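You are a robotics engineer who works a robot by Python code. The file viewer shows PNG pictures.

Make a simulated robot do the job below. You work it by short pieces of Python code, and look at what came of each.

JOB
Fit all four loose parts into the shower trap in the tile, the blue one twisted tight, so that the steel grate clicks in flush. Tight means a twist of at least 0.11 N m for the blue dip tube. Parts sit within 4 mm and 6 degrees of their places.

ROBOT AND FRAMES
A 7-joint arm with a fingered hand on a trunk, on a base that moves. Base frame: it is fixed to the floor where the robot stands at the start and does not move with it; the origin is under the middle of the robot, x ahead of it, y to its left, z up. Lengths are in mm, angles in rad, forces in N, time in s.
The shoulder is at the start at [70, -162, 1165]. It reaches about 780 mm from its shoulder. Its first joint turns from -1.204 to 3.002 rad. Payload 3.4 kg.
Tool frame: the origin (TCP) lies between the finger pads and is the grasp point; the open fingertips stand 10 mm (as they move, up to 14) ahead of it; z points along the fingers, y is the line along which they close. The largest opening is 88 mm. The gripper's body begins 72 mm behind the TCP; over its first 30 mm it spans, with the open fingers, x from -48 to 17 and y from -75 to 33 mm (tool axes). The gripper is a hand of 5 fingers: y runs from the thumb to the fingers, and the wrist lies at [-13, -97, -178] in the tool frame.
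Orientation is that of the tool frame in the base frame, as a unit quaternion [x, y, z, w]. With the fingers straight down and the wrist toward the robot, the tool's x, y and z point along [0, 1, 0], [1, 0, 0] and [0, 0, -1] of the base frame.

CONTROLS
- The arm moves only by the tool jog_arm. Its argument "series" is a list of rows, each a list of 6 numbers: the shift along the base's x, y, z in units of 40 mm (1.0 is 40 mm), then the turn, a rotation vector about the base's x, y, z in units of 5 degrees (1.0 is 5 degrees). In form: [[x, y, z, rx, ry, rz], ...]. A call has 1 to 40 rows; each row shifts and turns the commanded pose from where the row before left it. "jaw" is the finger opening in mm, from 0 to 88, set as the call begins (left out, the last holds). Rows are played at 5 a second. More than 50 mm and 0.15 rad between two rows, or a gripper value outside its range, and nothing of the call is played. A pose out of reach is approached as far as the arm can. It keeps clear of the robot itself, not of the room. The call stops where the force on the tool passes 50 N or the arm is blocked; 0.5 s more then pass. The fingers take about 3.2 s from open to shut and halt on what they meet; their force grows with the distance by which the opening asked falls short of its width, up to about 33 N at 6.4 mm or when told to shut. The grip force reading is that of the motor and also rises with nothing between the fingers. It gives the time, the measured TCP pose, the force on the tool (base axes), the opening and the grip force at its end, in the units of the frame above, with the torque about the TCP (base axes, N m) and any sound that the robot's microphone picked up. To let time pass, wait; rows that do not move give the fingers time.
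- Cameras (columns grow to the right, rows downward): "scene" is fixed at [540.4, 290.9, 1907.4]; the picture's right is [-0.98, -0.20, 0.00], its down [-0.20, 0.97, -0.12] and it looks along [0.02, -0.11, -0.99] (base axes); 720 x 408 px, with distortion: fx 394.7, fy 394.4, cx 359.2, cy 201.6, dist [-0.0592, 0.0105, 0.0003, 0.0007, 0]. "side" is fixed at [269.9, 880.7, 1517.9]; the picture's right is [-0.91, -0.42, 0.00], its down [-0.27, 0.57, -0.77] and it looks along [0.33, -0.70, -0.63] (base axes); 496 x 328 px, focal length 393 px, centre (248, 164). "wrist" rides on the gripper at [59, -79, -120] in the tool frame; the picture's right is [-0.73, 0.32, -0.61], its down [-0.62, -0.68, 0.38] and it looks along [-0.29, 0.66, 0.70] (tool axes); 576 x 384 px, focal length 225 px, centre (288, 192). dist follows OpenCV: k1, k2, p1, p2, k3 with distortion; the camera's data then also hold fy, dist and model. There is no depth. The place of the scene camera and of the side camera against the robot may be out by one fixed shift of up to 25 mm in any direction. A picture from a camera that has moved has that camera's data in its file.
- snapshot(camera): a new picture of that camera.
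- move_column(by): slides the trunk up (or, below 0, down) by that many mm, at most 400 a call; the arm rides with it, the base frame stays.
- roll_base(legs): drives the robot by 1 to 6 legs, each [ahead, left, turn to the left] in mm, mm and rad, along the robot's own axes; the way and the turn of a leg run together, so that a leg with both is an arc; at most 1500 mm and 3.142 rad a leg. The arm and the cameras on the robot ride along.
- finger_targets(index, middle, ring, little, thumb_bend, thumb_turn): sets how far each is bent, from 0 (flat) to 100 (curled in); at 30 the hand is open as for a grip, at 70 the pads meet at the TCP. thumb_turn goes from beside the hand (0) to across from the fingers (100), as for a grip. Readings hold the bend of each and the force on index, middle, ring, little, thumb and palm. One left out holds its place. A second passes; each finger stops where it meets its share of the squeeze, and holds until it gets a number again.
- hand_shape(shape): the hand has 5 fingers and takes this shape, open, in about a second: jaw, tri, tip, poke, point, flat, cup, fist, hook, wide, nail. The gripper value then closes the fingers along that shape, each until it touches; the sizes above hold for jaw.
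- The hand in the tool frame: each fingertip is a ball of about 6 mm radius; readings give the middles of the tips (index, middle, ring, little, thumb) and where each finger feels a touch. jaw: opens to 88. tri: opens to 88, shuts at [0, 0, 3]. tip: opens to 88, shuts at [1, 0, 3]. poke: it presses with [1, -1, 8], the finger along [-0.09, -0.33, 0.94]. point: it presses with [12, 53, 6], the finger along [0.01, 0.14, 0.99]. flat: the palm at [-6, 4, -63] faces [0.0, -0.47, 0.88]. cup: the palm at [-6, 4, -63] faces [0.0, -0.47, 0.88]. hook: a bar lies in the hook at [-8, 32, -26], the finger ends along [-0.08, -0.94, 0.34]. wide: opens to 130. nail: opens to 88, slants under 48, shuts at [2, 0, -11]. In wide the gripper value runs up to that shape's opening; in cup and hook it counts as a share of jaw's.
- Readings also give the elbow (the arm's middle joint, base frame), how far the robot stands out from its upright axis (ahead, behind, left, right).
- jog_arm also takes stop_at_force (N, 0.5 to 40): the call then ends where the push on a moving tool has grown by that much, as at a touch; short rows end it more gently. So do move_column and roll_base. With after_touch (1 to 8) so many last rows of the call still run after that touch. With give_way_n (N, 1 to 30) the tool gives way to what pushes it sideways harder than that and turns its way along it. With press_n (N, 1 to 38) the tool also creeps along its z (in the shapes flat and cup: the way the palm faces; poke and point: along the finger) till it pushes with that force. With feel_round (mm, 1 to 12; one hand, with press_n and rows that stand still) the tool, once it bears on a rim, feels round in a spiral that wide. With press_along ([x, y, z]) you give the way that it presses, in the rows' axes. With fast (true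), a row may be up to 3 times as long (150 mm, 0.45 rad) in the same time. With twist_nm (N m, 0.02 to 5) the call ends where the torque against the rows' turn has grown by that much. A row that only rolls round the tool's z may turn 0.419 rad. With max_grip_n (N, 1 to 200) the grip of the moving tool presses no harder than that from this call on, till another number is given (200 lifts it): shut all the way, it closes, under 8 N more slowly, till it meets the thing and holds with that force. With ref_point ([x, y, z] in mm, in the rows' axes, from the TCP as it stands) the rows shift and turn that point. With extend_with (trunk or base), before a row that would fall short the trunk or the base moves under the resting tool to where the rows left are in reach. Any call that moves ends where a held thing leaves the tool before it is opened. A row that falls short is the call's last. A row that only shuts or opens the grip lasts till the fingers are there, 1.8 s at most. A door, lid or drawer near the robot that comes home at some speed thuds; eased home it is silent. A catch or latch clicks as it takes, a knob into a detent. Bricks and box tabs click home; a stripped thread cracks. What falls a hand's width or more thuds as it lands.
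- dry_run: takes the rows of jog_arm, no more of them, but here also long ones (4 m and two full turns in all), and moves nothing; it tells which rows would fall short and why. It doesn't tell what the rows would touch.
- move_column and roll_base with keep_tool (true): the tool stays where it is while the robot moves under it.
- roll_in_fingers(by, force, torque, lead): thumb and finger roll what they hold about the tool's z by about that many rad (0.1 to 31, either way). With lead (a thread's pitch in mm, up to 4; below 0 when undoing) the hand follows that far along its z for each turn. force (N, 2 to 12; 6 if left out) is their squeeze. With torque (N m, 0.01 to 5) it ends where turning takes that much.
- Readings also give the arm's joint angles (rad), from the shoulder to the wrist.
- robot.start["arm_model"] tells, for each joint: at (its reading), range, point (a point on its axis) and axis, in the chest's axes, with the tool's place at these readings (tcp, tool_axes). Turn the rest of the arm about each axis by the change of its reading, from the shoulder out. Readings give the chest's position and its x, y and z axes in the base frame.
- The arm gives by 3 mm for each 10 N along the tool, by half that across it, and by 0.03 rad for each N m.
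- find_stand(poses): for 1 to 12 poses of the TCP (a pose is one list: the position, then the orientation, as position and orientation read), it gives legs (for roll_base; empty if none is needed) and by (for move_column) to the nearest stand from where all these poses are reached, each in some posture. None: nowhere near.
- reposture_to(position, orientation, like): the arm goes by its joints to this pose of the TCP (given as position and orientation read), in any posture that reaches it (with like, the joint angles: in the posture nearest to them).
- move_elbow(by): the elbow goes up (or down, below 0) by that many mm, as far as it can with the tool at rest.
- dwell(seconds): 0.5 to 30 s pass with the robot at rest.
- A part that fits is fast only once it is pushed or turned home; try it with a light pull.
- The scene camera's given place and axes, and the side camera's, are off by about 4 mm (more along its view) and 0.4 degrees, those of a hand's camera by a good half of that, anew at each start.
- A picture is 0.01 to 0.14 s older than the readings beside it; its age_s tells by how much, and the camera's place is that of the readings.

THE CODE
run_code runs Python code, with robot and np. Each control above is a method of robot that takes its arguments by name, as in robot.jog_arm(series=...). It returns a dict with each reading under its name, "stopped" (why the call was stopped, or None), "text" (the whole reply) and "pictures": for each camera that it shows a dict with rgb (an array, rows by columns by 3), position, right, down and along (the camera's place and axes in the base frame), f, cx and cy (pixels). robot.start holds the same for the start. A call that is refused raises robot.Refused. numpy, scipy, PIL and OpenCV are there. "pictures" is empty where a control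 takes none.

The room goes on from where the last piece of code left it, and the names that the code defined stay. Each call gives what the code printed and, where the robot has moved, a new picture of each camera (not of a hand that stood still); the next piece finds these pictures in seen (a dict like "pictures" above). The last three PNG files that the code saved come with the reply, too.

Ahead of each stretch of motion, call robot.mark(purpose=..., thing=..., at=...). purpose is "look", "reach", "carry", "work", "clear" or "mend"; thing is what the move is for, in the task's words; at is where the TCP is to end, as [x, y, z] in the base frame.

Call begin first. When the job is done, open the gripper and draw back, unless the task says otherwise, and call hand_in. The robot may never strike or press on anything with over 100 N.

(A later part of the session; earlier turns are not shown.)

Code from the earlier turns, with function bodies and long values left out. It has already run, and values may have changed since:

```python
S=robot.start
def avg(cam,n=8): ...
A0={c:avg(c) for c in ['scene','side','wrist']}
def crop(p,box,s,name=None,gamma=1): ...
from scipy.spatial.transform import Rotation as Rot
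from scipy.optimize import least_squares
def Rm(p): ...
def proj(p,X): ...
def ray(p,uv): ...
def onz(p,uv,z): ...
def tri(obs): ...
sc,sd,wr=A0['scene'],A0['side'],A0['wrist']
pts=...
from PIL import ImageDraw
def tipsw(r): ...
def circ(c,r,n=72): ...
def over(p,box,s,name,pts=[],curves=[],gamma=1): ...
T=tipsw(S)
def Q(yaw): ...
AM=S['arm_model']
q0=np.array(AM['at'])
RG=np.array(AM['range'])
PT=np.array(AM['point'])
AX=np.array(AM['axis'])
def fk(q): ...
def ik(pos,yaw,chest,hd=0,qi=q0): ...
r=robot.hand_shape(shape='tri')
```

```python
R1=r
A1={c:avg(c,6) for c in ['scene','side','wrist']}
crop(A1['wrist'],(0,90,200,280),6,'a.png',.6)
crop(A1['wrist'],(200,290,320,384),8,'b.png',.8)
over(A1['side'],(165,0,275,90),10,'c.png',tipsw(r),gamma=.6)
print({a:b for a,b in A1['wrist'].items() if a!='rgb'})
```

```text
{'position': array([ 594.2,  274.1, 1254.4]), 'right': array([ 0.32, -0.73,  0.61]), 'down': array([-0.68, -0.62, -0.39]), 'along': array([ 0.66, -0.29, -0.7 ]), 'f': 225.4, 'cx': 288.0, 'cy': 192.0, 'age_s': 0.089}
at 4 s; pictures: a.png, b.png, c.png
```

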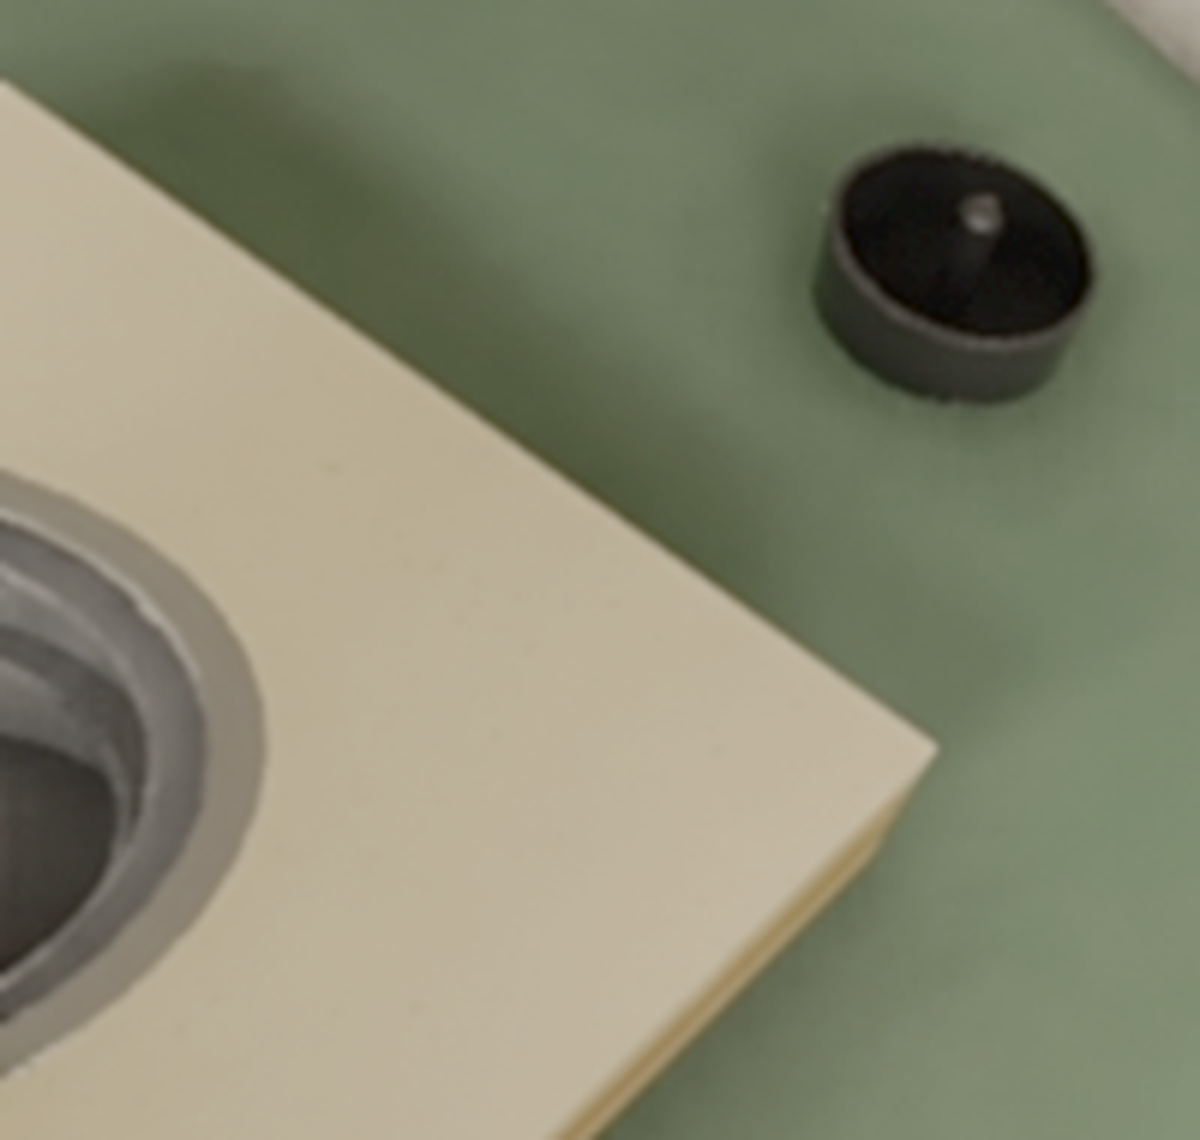

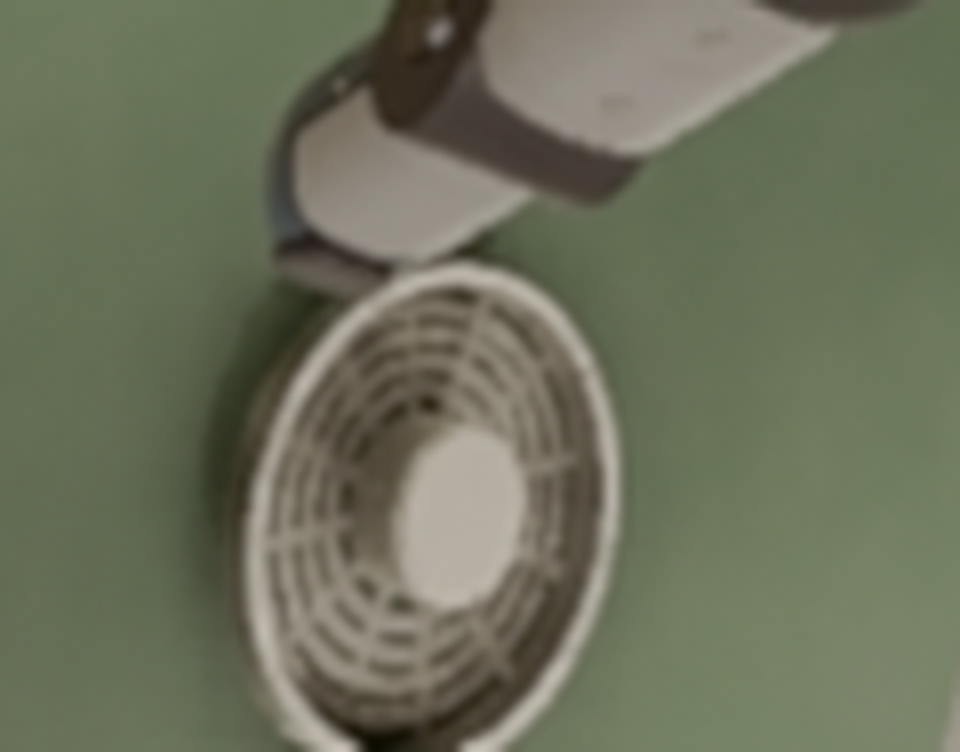

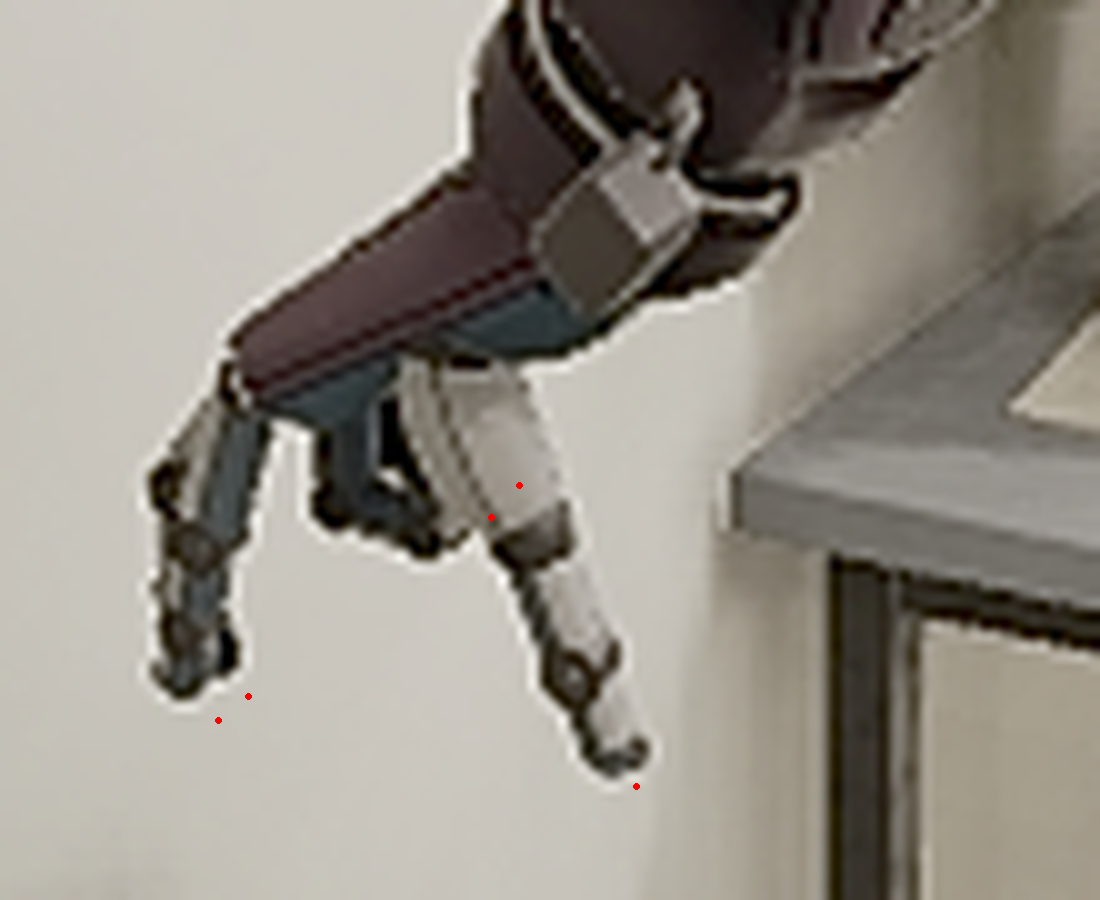

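```python
V={'sc':('sc',sc),'sd':('sd',sd),'w0':('w',wr),'w1':('w',A1['wrist'])}
OB={}
for k,o in pts.items(): OB[k]={('w0' if c=='wr' else c):v for c,v in o.items()}
OB.pop('trap')
OB['pin']['w1']=(983/6,90+207/6); OB['t1']['w1']=(941/6,90+747/6); OB['whiteknob']['w1']=(200+463/8,290+516/8)
KN=[('sc',T[0],(410+152/8,424/8),1.),('sc',T[4],(410+536/8,478/8),1.),('sd',T[0],(320+170/10,296/10),1.),('sd',T[4],(320+562/10,345/10),1.),
    ('sd',tipsw(R1)[0],(165+183/10,672/10),1.),('sd',tipsw(R1)[4],(165+610/10,745/10),1.),
    ('w0',T[0],(210+419/5,130+268/5),1.5),('w0',T[1],(210+479/5,130+322/5),1.5),('w0',T[2],(210+549/5,130+364/5),1.5)]
def corr(kind,p,x):
    o={'sc':3,'sd':9,'w':15}[kind]; M=Rm(p); q=dict(p)
    q['position']=p['position']+M.T@x[o:o+3]+(x[:3] if kind!='w' else 0)
    M2=Rot.from_rotvec(np.radians(x[o+3:o+6])).as_matrix()@M
    q['right'],q['down'],q['along']=M2; return q
SIG=np.r_[[12]*3,[3,3,5],[.35]*3,[3,3,5],[.35]*3,[2,2,3],[.22]*3]
def bundle():
    names=list(OB); X0=np.concatenate([tri([(V[c][1],np.array(u)) for c,u in OB[n].items()])[0] for n in names])
    def f(x):
        C={k:corr(*v,x) for k,v in V.items()}; res=[x[:21]/SIG]
        for i,n in enumerate(names):
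            for c,u in OB[n].items(): res.append((proj(C[c],x[21+3*i:24+3*i])[0]-u)/.5)
        for c,X,u,s in KN: res.append((proj(C[c],X)[0]-u)/s)
        return np.concatenate(res)
    s=least_squares(f,np.r_[np.zeros(21),X0],loss='soft_l1'); x=s.x
    sd_=np.sqrt(np.diag(np.linalg.inv(s.jac.T@s.jac)))
    print(x[:21],s.cost); C={k:corr(*v,x) for k,v in V.items()}; out={}
    for i,n in enumerate(names):
        X=x[21+3*i:24+3*i]; out[n]=X; print(n,X,sd_[21+3*i:24+3*i],{c:tuple((proj(C[c],X)[0]-u).round(1).tolist()) for c,u in OB[n].items()})
    return x[:21],C,out
cx,C,PTS=bundle()
```

```text
[ -1.7   -5.8  -10.03  -0.58   0.11   0.45  -0.     0.33   0.16   0.84   0.1    1.01   0.13   0.01  -0.02   0.98  -0.96  -1.96   0.    -0.01  -0.08] 5.009343949461566
bluehub [845.47 -28.39 856.53] [2.27 2.05 2.69] {'sc': (0.1, 0.1), 'sd': (0.1, 0.3), 'w0': (0.5, -0.2)}
whiteknob [643.93  11.56 822.28] [1.56 1.77 1.99] {'sc': (0.2, -0.3), 'sd': (0.1, 0.1), 'w0': (0.1, -0.2), 'w1': (-0.1, -0.1)}
grateknob [499.04 -69.4  813.41] [1.6  1.67 2.41] {'sc': (0.1, -0.4), 'sd': (-0.2, 0.1), 'w0': (-0.2, -0.0)}
corner1 [ 420.26 -157.73  798.84] [1.6  1.84 3.23] {'sc': (-0.3, 0.4), 'sd': (-0.1, -0.3), 'w0': (0.0, 0.3)}
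corner2 [1036.41 -182.81  797.71] [3.51 2.76 3.63] {'sc': (-0.0, -0.1), 'sd': (-0.0, -0.1), 'w0': (-0.2, 0.0)}
pin [889.51 402.44 862.46] [2.49 1.75 3.17] {'sc': (-0.0, 0.3), 'sd': (-0.0, -0.1), 'w1': (0.1, 0.1)}
t1 [725.97 298.19 899.94] [1.67 1.45 2.78] {'sc': (-0.1, 0.0), 'sd': (-0.1, -0.0), 'w1': (-0.0, 0.1)}
t2 [485.42 307.25 897.89] [1.57 1.94 2.89] {'sc': (-0.2, 0.0), 'sd': (0.1, -0.0)}
t3 [735.66 558.78 900.17] [2.24 2.1  3.46] {'sc': (0.1, -0.0), 'sd': (-0.1, -0.0)}
at 4 s; pictures: none, as the robot has not moved
```

```python
def fitc(obs,z=None,c=None,init=(612,434,880,50)):
    def un(x):
        x=np.array(x); 
        if z is not None: x[2]=z
        if c is not None: x[:2]=c
        return x
    def f(x):
        y=un(x); return np.r_[[np.linalg.norm(onz(p,u,y[2])[:2]-y[:2])-y[3] for p,us in obs for u in us],1e-4*(x-np.array(init))]
    s=least_squares(f,init); return un(s.x),round(float(np.std(s.fun)),2)
def U(o,s,l): return [(o[0]+a/s,o[1]+b/s) for a,b in l]
print('outer',fitc([(C['sc'],U((190,220),5,[(525,404),(790,404),(657,268),(657,540)])),(C['sd'],U((70,170),8,[(672,470),(1192,420),(960,254),(900,640)])),(C['w1'],U((0,90),6,[(0,467),(267,740),(0,1080),(200,572),(170,948)]))]))
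print('seat',fitc([(C['sd'],U((70,170),8,[(700,470),(1165,425),(960,273),(900,610)])),(C['w1'],U((0,90),6,[(0,515),(207,740),(0,1028),(145,612)]))],z=899))
print('cup rim',fitc([(C['sc'],U((190,220),5,[(96,220),(240,220),(168,147),(168,294)])),(C['sd'],U((70,170),8,[(82,235),(352,180),(260,115),(190,297)])),(C['w1'],U((0,90),6,[(830,220),(1098,270),(930,142),(1000,350)]))],init=(890,402,845,36)))
print('blue fl',fitc([(C['sc'],U((240,80),6,[(109,206),(324,206),(217,101),(217,311)])),(C['sd'],U((170,95),8,[(135,152),(388,146),(262,80),(262,213)])),(C['w0'],U((100,80),6,[(725,160),(935,240),(785,102),(875,300)]))],init=(845,-28,840,45)))
print('white rim',fitc([(C['sc'],U((240,80),6,[(520,388),(729,388),(625,285),(625,492)])),(C['sd'],U((170,95),8,[(550,388),(816,390),(682,311),(682,467)])),(C['w0'],U((100,80),6,[(279,400),(589,460),(400,305),(470,557)])),(C['w1'],U((200,290),8,[(245,570),(622,480),(460,262)]))],init=(644,11,815,45)))
print('grate',fitc([(C['sc'],U((240,80),6,[(841,290),(1081,290),(961,172),(961,408)])),(C['sd'],U((170,95),8,[(972,385),(1281,405),(1120,301),(1135,485)])),(C['w0'],U((100,80),6,[(115,925),(551,895),(345,722),(320,1098)]))],init=(499,-69,805,55)))
crop(A1['scene'],(285,265,355,335),14,'a.png',.6)
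crop(A0['scene'],(285,265,355,335),14,'b.png',.6)
crop(A0['scene'],(200,240,255,290),16,'c.png',.4)
```

```text
outer (array([610.64, 433.79, 900.71,  66.02]), 0.52)
seat (array([611.31, 432.65, 899.  ,  57.71]), 0.9)
cup rim (array([890.88, 402.63, 841.56,  39.37]), 0.43)
blue fl (array([844.95, -28.32, 843.43,  50.25]), 0.75)
white rim (array([644.76,  11.51, 813.83,  49.46]), 0.61)
grate (array([498.48, -69.81, 803.47,  57.76]), 0.43)
at 4 s; pictures: a.png, b.png, c.png
```

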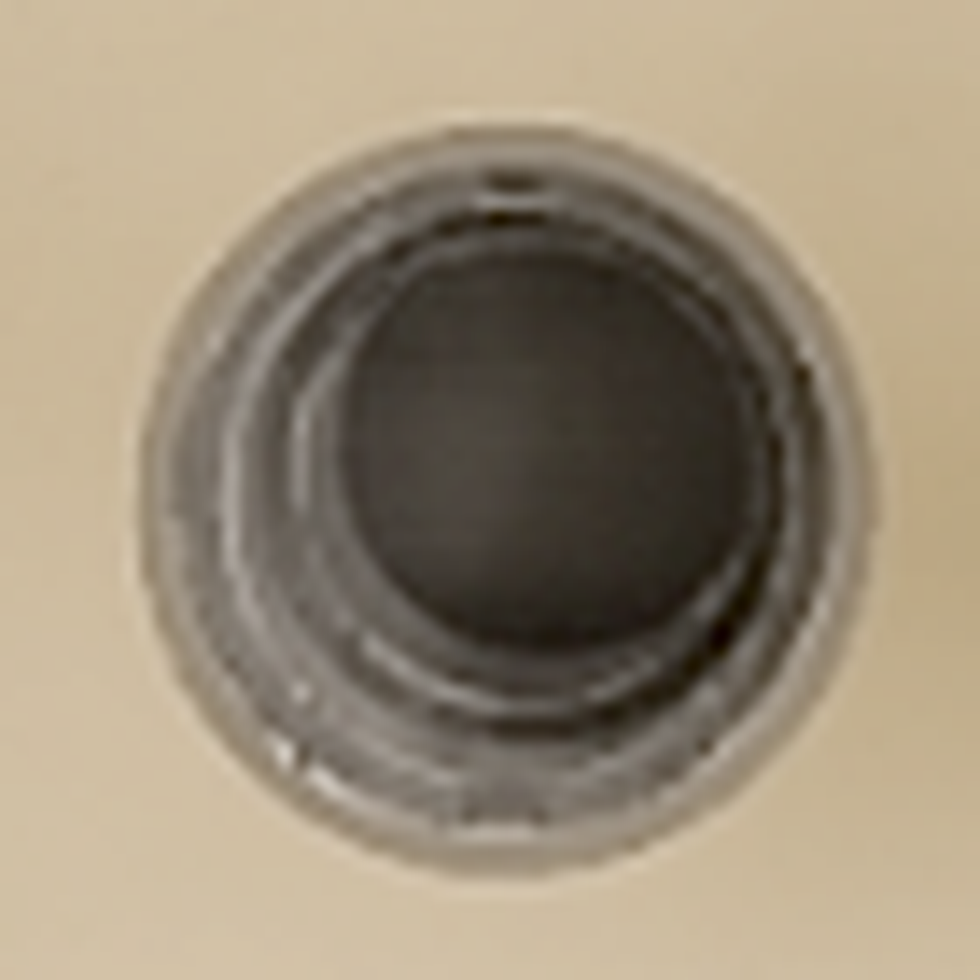

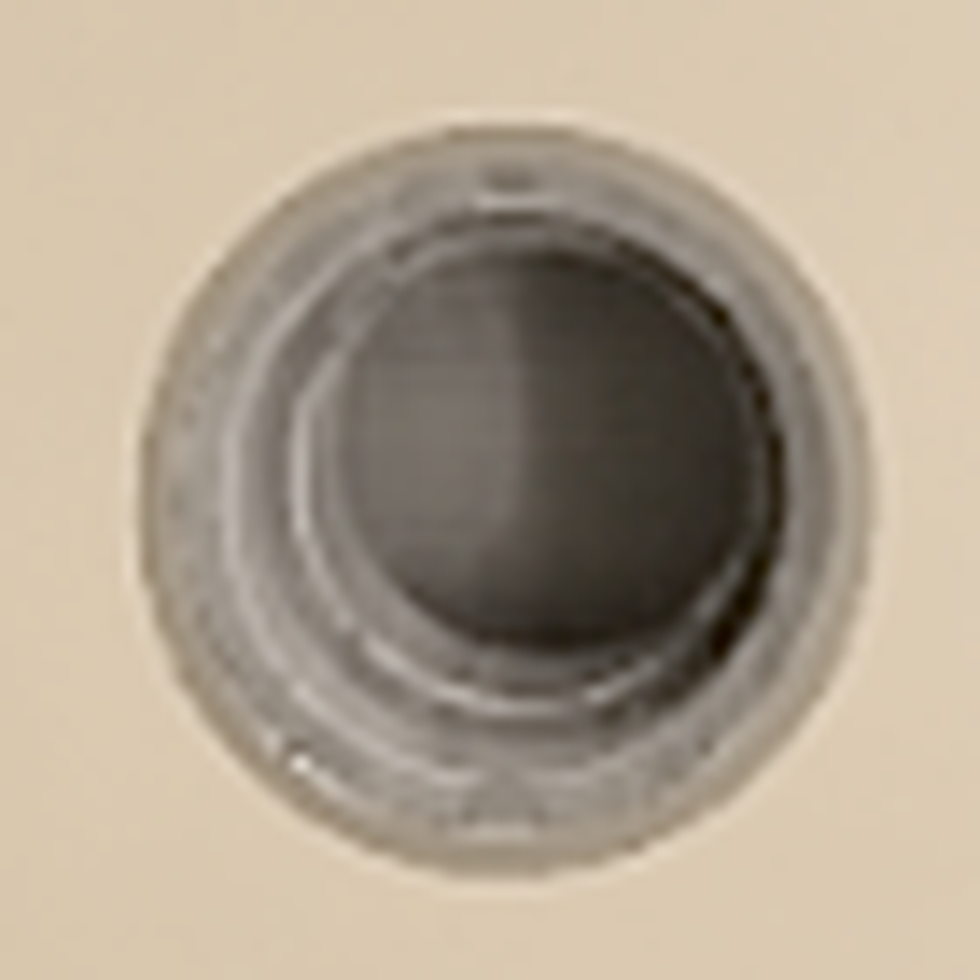

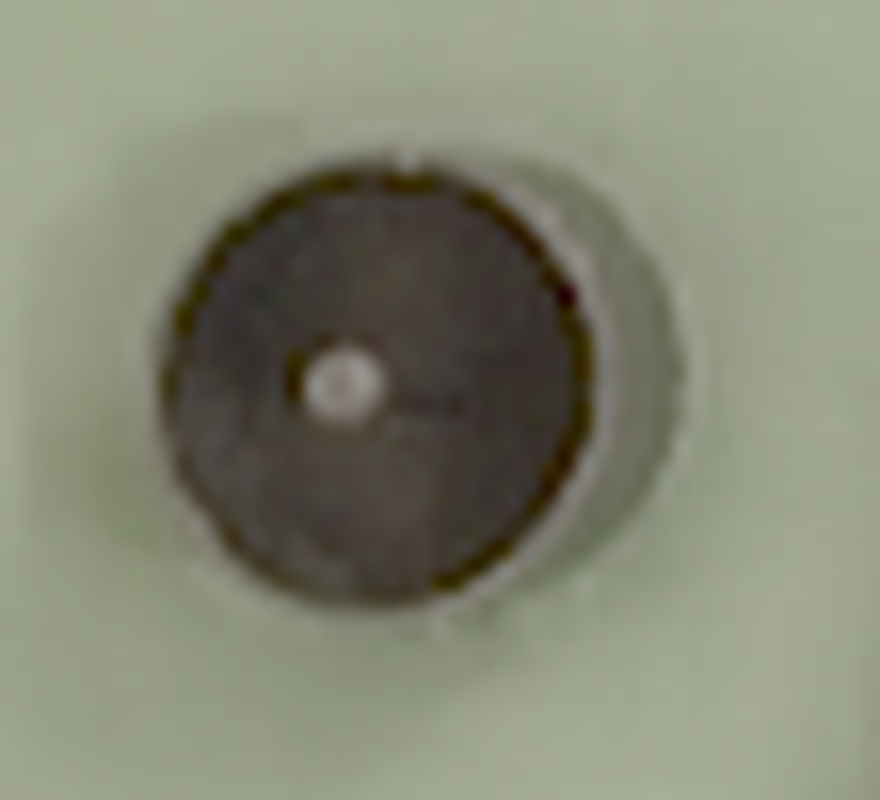

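```python
TC=np.array([610.8,433.6])
print('floor',fitc([(C['sc'],U((285,265),14,[(338,440),(755,450),(545,250),(545,655)])),(C['w1'],U((0,90),6,[(0,735),(70,748),(110,785)]))],c=TC))
print('ledge',fitc([(C['sc'],U((285,265),14,[(300,470),(768,470),(535,237),(535,707)])),(C['sd'],U((70,170),8,[(788,545),(850,447),(980,413),(1090,470)])),(C['w1'],U((0,90),6,[(0,662),(60,693)]))],c=TC))
print('bore',fitc([(C['sc'],U((285,265),14,[(232,500),(797,490),(512,203),(512,780)])),(C['sd'],U((70,170),8,[(740,475),(850,340),(980,312),(1132,430)])),(C['w1'],U((0,90),6,[(0,570),(90,640),(152,750),(0,980)]))],c=TC))
last=R1
def pose(r=None):
    r=r or last; return np.array(r['position']),Rot.from_quat(r['orientation'])
def rows_to(wps,p=None,R=None,step=35,astep=7.,ease=True):
    """wps: list of (pos, yaw or Rot); evenly spaced rows, eased at the ends"""
    if p is None: p,R=CMD
    Ps=[np.array(p,float)];Rs=[R];L=[0]
    for q,y in wps:
        Rn=y if isinstance(y,Rot) else Rot.from_quat(Q(y)); q=np.array(q,float)
        L.append(L[-1]+max(np.linalg.norm(q-Ps[-1])/step,np.degrees((Rn*Rs[-1].inv()).magnitude())/astep,1e-6)); Ps.append(q);Rs.append(Rn)
    n=int(np.ceil(L[-1]))
    w=np.ones(n) if (not ease or L[-1]<.5) else np.r_[.5,np.ones(max(n-1,0)),.5]
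    s=np.r_[0,np.cumsum(w)]/w.sum()*L[-1]
    def at(x):
        i=min(np.searchsorted(L,x,side='right')-1,len(L)-2); a=(x-L[i])/(L[i+1]-L[i])
        return Ps[i]+a*(Ps[i+1]-Ps[i]),Rot.from_rotvec(a*(Rs[i+1]*Rs[i].inv()).as_rotvec())*Rs[i]
    K=[at(x) for x in s]
    return [np.r_[(b[0]-a[0])/40,np.degrees((b[1]*a[1].inv()).as_rotvec())/5].tolist() for a,b in zip(K,K[1:])],(Ps[-1],Rs[-1])
def show(r):
    p,R=pose(r); e=(R*Rot.from_quat(Q(0)).inv()).as_euler('zyx',degrees=True)
    skip=('orientation','elbow','trunk','robot x','stands','chest','shape')
    print('; '.join(l for l in r['text'].split('\n') if not l.startswith(skip)),'| ypr',e)
def go(wps,step=35,astep=7.,tail=0,**kw):
    global last,CMD
    rows,end=rows_to(wps,step=step,astep=astep)
    last=robot.jog_arm(series=rows+[[0]*6]*tail,**kw); CMD=end if not last['stopped'] else pose(last); show(last); return last
CMD=pose(R1)
rows,_=rows_to([([860,385,950],22),([890,402.5,900],25)])
print(robot.dry_run(series=rows+[[0,0,-1.2,0,0,0]])['text'])
```

```text
floor (array([610.8, 433.6, 826.8,  39. ]), 0.97)
ledge (array([610.8 , 433.6 , 861.43,  42.85]), 0.63)
bore (array([610.8 , 433.6 , 892.84,  50.36]), 0.54)
every row is in reach
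fingertips at the last pose, as now bent (base frame): [[931.0, 431.0, 850.0], [938.0, 418.0, 849.0], [893.0, 382.0, 895.0], [896.0, 373.0, 899.0], [844.0, 382.0, 851.0]]
at 4 s; pictures: scene, wrist, side
```

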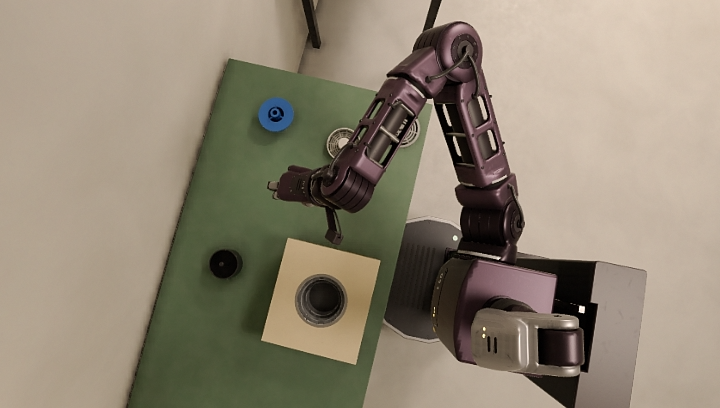

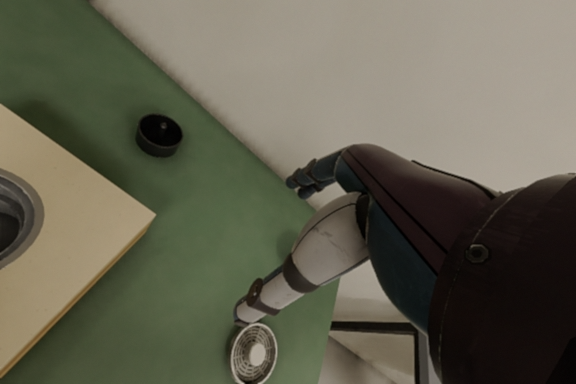

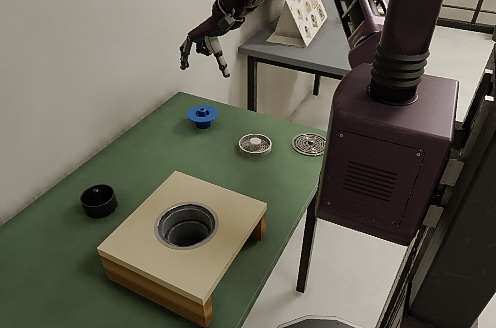

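```python
robot.mark(purpose='reach',thing='black cup',at=[890,402.5,852])
R2=go([([860,385,950],22),([890,402.5,895],25)],jaw=36)
A2={c:avg(c,6) for c in ['scene','side','wrist']}
w=corr('w',A2['wrist'],cx)
over(w,(170,150,340,330),6,'a.png',list(tipsw(R2))+[PTS['pin']],[circ([890.9,402.6,841.6],39.4)],gamma=.5)
over(corr('sd',A2['side'],cx),(60,130,150,230),10,'b.png',tipsw(R2),gamma=.55)
```

```text
t: 7.1; position: [889.5, 403.1, 894.5]; wrist_force: [1.0, -0.1, -0.6]; moment: [0.02, 0.0, -0.01]; finger_gap: 36.1; gripper_force: 0.1; bend: [54.0, 53.0, 95.0, 96.0, 53.0, 100.0]; finger forces: [0.0, 0.1, 0.0, 0.0, 0.0, 0.0]; fingertips: [[6.9, 24.2, 3.0], [-6.4, 23.8, 3.4], [-20.8, -6.3, -45.7], [-31.4, -6.5, -52.5], [-0.7, -25.5, 1.8]]; joint angles: [1.573, 0.103, -1.988, 0.997, 1.396, -0.663, 0.665]; joints allow a turn about the tool's z of: [1.047, -0.698] | ypr [25.07 -0.07 -0.32]
at 7 s; pictures: scene, wrist, side, a.png, b.png
```

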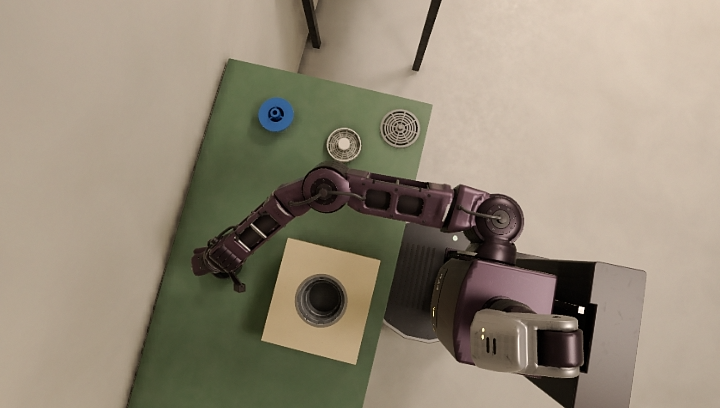

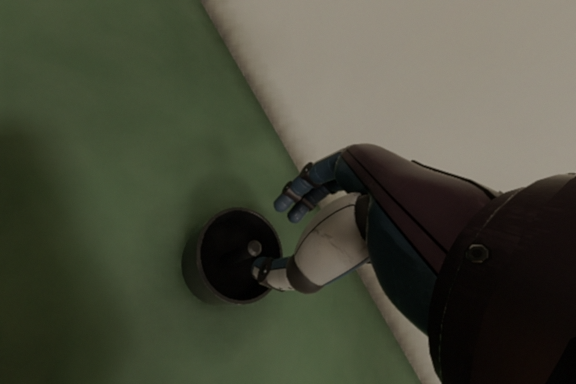

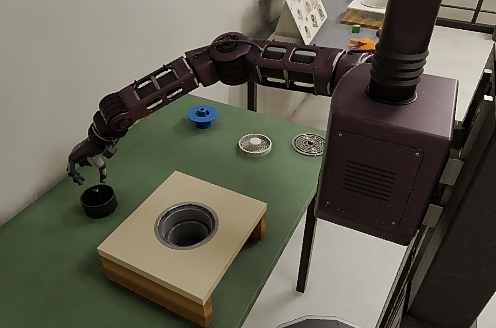

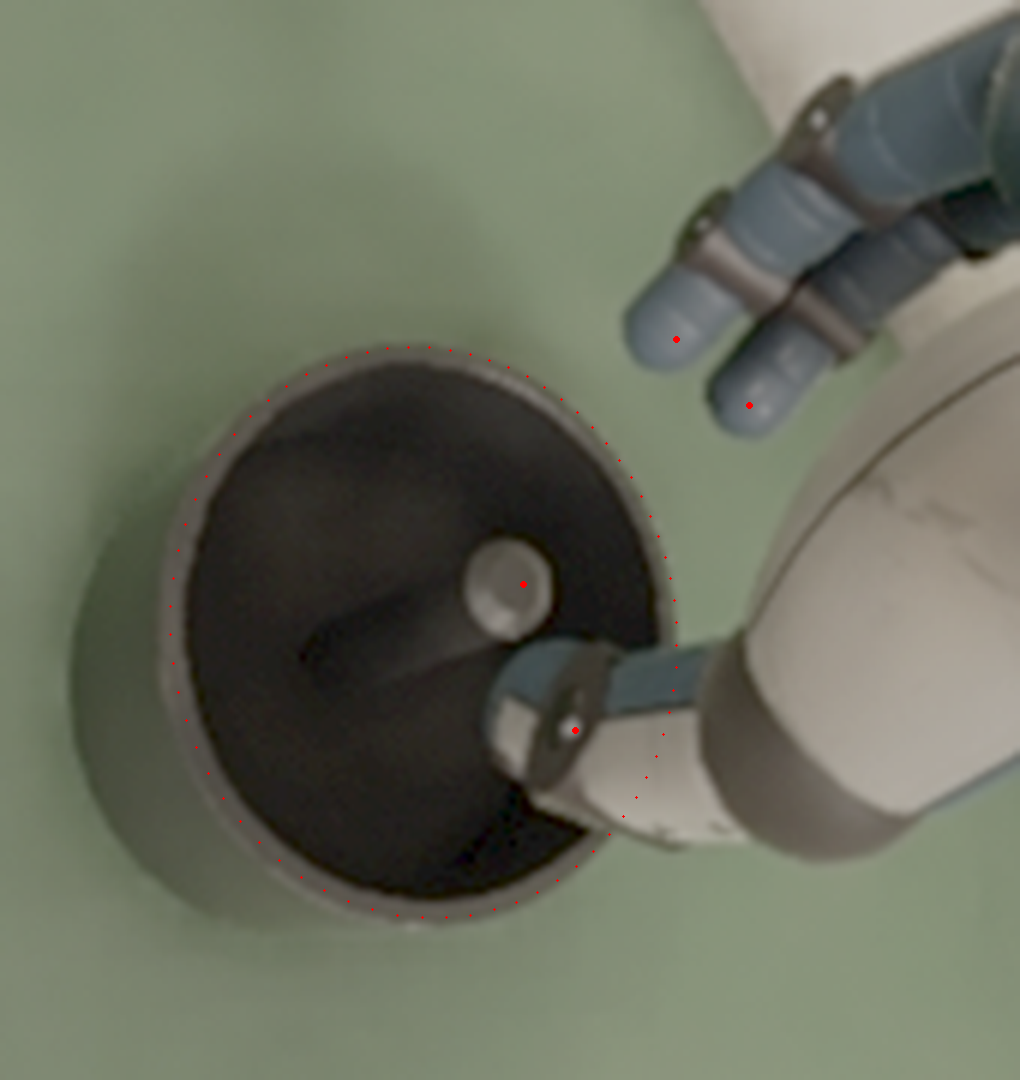

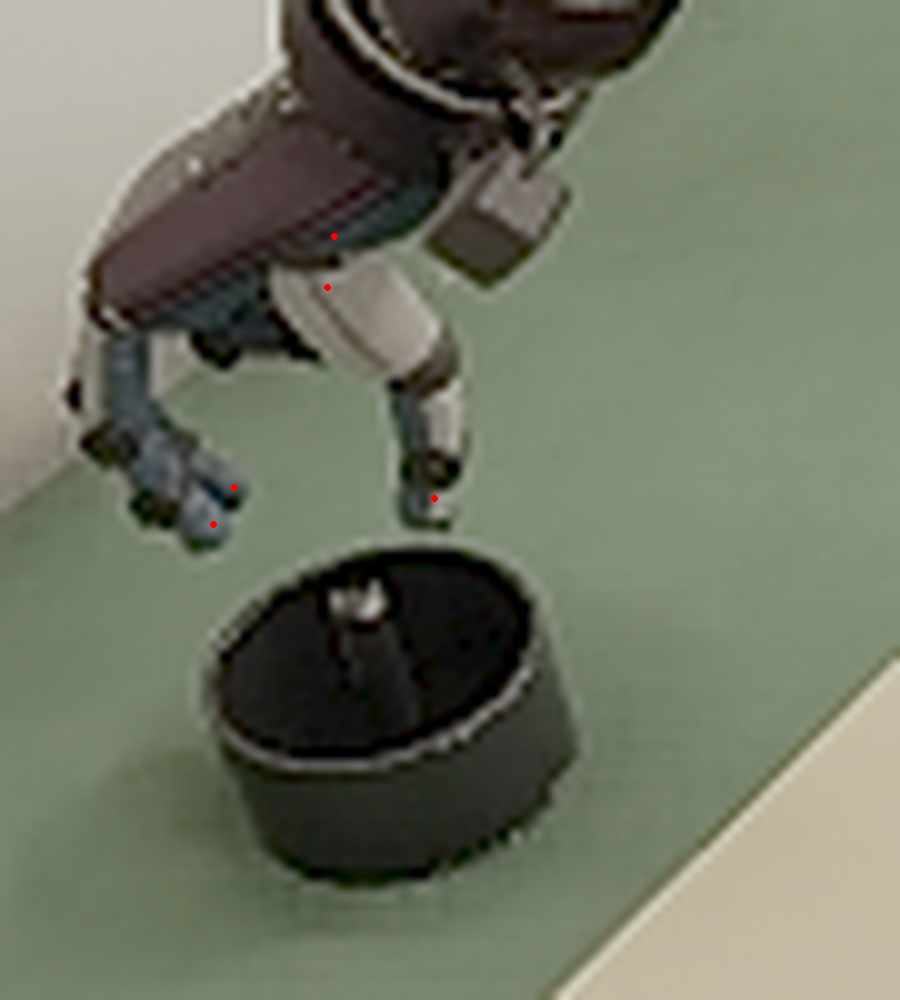

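```python
V['w2']=('w',A2['wrist']); OB['pin']['w2']=(170+516/6,150+582/6)
T2=tipsw(R2)
KN+=[('w2',T2[0],(170+666/6,150+328/6),1.5),('w2',T2[1],(170+748/6,150+398/6),1.5),('sd',T2[0],(60+205/10,130+526/10),1.),('sd',T2[4],(60+426/10,130+503/10),1.)]
cx,C,PTS=bundle()
cup=fitc([(C['w2'],U((170,150),6,[(160,620),(410,343),(676,630),(430,924),(222,440),(600,432),(240,845),(560,883)])),(C['sc'],U((190,220),5,[(96,220),(240,220),(168,147),(168,294)])),(C['sd'],U((70,170),8,[(82,235),(352,180),(260,115),(190,297)])),(C['w1'],U((0,90),6,[(830,220),(1098,270),(930,142),(1000,350)]))],init=(890,402,845,36)); print(cup)
```

```text
[ -0.95  -6.19 -10.26  -0.7    0.25   0.52   0.02   0.25   0.17   0.96  -0.01   1.27   0.14  -0.05   0.     1.52  -0.28  -2.62  -0.02   0.06  -0.07] 6.728210599695121
bluehub [844.43 -28.2  856.85] [2.03 1.72 2.48] {'sc': (0.1, 0.1), 'sd': (0.1, 0.3), 'w0': (0.4, -0.2)}
whiteknob [643.13  11.56 822.65] [1.35 1.46 1.91] {'sc': (0.2, -0.4), 'sd': (0.1, 0.1), 'w0': (0.1, -0.2), 'w1': (-0.2, -0.1)}
grateknob [498.27 -69.49 813.62] [1.37 1.42 2.39] {'sc': (0.1, -0.5), 'sd': (-0.2, 0.1), 'w0': (-0.1, -0.1)}
corner1 [ 419.5  -157.89  799.03] [1.36 1.64 3.09] {'sc': (-0.3, 0.4), 'sd': (-0.1, -0.2), 'w0': (0.0, 0.2)}
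corner2 [1034.93 -182.31  798.1 ] [3.16 2.5  3.35] {'sc': (0.0, -0.1), 'sd': (-0.1, -0.1), 'w0': (-0.2, 0.0)}
pin [888.31 402.54 862.84] [2.07 0.8  2.73] {'sc': (-0.0, 0.4), 'sd': (-0.1, 0.0), 'w1': (-0.1, 0.2), 'w2': (0.1, 0.1)}
t1 [725.14 298.02 900.24] [1.45 1.13 2.46] {'sc': (-0.1, 0.0), 'sd': (-0.0, -0.0), 'w1': (-0.0, 0.1)}
t2 [484.91 307.12 898.41] [1.38 1.68 2.74] {'sc': (-0.2, 0.0), 'sd': (0.2, -0.0)}
t3 [734.74 558.36 900.7 ] [2.03 1.36 3.12] {'sc': (0.1, -0.0), 'sd': (-0.1, -0.0)}
(array([889.42, 402.42, 842.51,  39.56]), 0.47)
at 7 s; pictures: none, as the robot has not moved
```

```python
robot.mark(purpose='reach',thing='black cup',at=[889,402.3,851])
go([([889,402.0,851],25)],step=18)
last=robot.jog_arm(series=[[0]*6]*2,jaw=0,max_grip_n=14); show(last)
R3=last
def look(n=5):
    global A,w,s_,c_
    A={c:avg(c,n) for c in ['scene','side','wrist']}
    w=corr('w',A['wrist'],cx); s_=corr('sd',A['side'],cx); c_=corr('sc',A['scene'],cx); return A
A3=look()
over(w,(170,150,360,330),6,'a.png',list(tipsw(last))+[PTS['pin']],[circ(cup[0][:3],39.5)],gamma=.5)
over(s_,(60,140,150,230),10,'b.png',tipsw(last),gamma=.55)
```

```text
t: 8.2; position: [889.7, 403.0, 851.8]; wrist_force: [-0.1, -0.9, 0.3]; moment: [-0.01, 0.01, 0.02]; finger_gap: 36.1; gripper_force: 0.1; bend: [54.0, 53.0, 95.0, 96.0, 53.0, 100.0]; finger forces: [0.0, 0.1, 0.0, 0.0, 0.0, 0.0]; fingertips: [[6.9, 24.2, 3.0], [-6.4, 23.8, 3.4], [-20.8, -6.3, -45.7], [-31.4, -6.5, -52.5], [-0.7, -25.5, 1.8]]; joint angles: [1.478, 0.077, -1.995, 0.922, 1.347, -0.607, 0.661]; joints allow a turn about the tool's z of: [1.047, 0.0] | ypr [25.07 -0.01 -0.41]
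t: 10.5; position: [889.7, 403.0, 852.1]; wrist_force: [0.9, -0.2, 0.3]; mean force: [0.05, 0.02, 0.02]; moment: [-0.01, -0.03, -0.01]; finger_gap: 2.6; gripper_force: 10.1; bend: [70.0, 69.0, 99.0, 100.0, 66.0, 100.0]; finger forces: [3.3, 7.7, 0.1, 0.0, 9.4, 0.0]; fingertips: [[7.4, 3.9, 3.1], [-6.8, 6.5, 3.6], [-21.1, -6.7, -51.3], [-30.3, -6.8, -56.9], [0.9, -11.0, 2.3]]; touch: [[3.5, 2.2, 3.7], [-4.9, 4.1, 4.6], -, -, [0.3, -6.8, 1.6]]; joint angles: [1.48, 0.077, -1.995, 0.923, 1.346, -0.607, 0.663]; joints allow a turn about the tool's z of: [1.047, 0.0] | ypr [25.07 -0.07 -0.32]
at 11 s; pictures: scene, wrist, side, a.png, b.png
```

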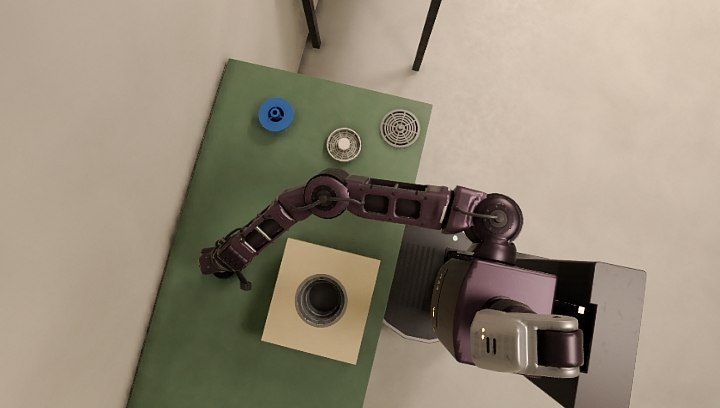

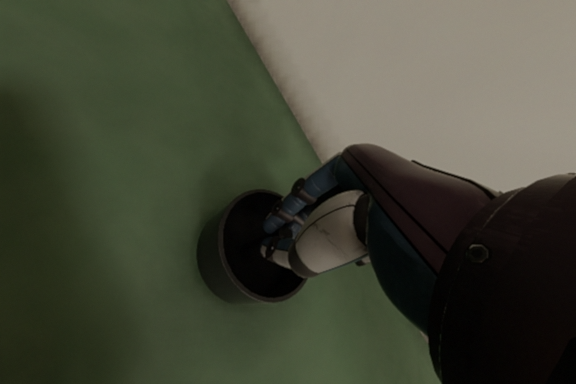

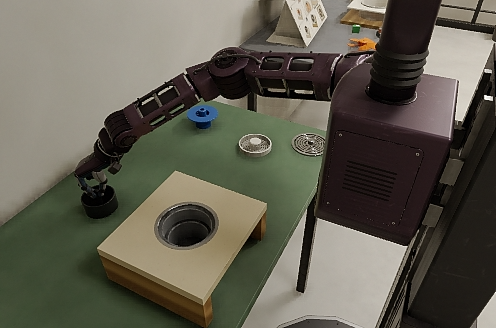

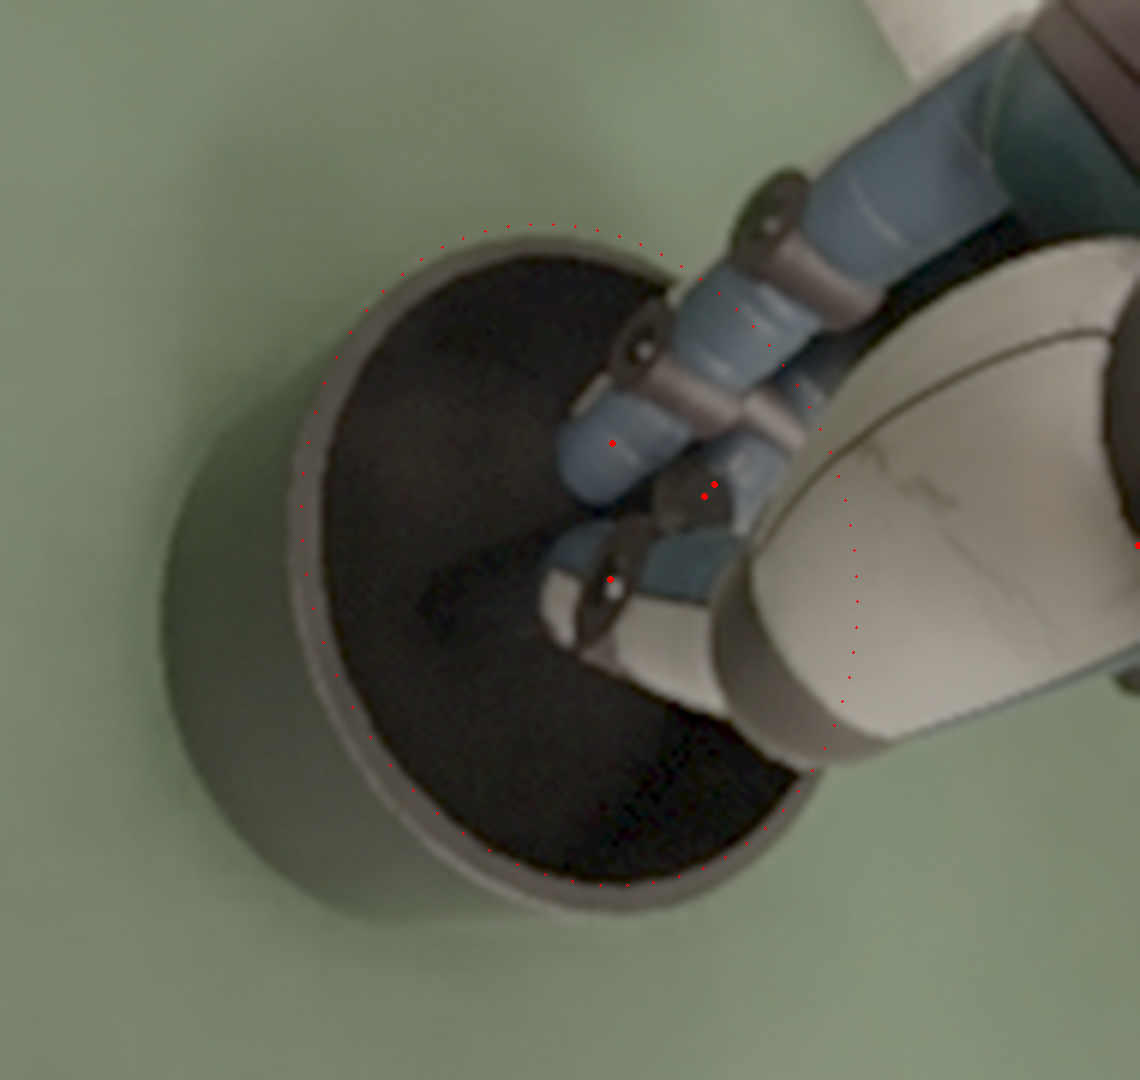

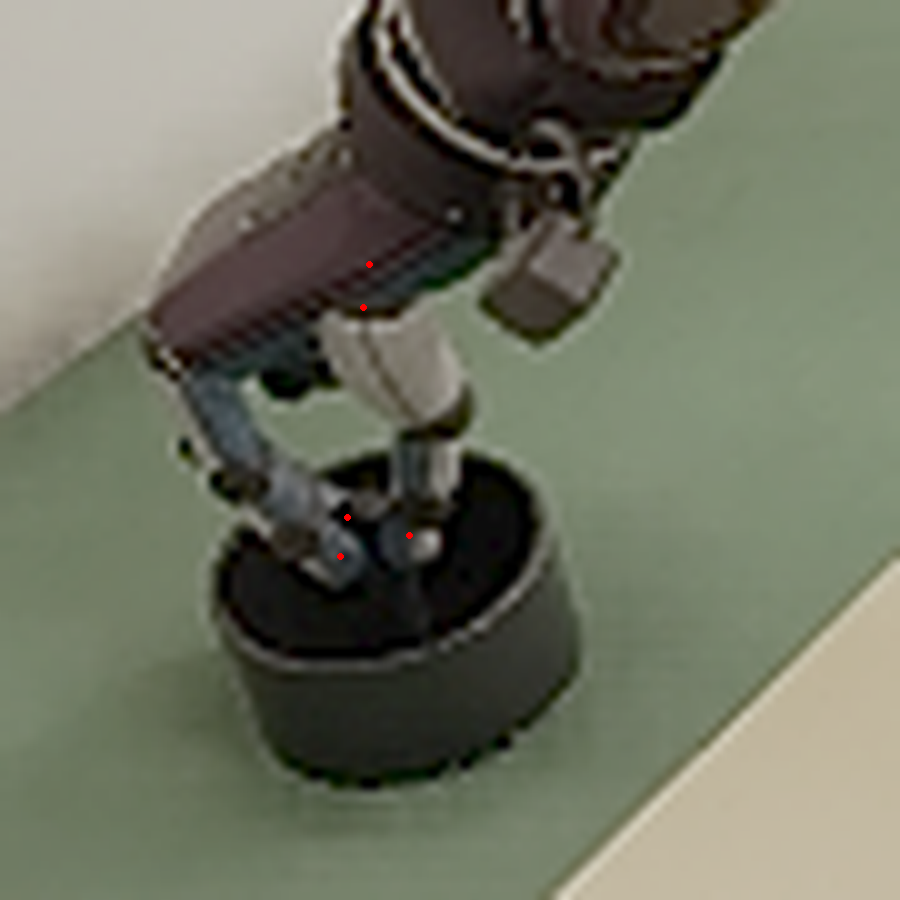

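```python
robot.mark(purpose='carry',thing='black cup',at=[610,435,876])
R4=go([([886,402,900],25),([862,405,955],27),([800,412,985],32),([670,428,985],42),([625,433,978],45),([609.7,435,965],45)],step=30)
A4=look()
TC=np.array([610.1,433.5])
over(w,(130,150,360,370),5,'a.png',[],[circ([*TC,900],66),circ([*TC,893],50.5),circ([*TC,862],42.8)],gamma=.6)
over(s_,(130,130,250,260),8,'b.png',tipsw(last),gamma=.55)
```

```text
t: 13.8; position: [607.1, 436.1, 965.2]; wrist_force: [-0.1, 0.1, -0.4]; moment: [-0.02, 0.0, 0.0]; finger_gap: 1.8; gripper_force: 9.2; bend: [70.0, 65.0, 100.0, 100.0, 68.0, 100.0]; finger forces: [23.8, 26.0, 0.1, 0.0, 8.4, 0.0]; fingertips: [[8.6, 4.4, 2.8], [-7.7, 9.7, 4.9], [-20.9, -4.2, -54.5], [-31.2, -4.9, -59.2], [4.6, -2.5, 0.7]]; touch: [[5.7, 5.2, 5.2], [-4.3, 7.9, 4.3], -, -, [4.5, 1.7, 2.5]]; joint angles: [1.848, 0.311, -1.934, 2.292, 0.894, -1.014, 1.47]; joints allow a turn about the tool's z of: [1.745, -0.524] | ypr [44.82 -0.11 -0.04]
at 14 s; pictures: scene, wrist, side, a.png, b.png
```

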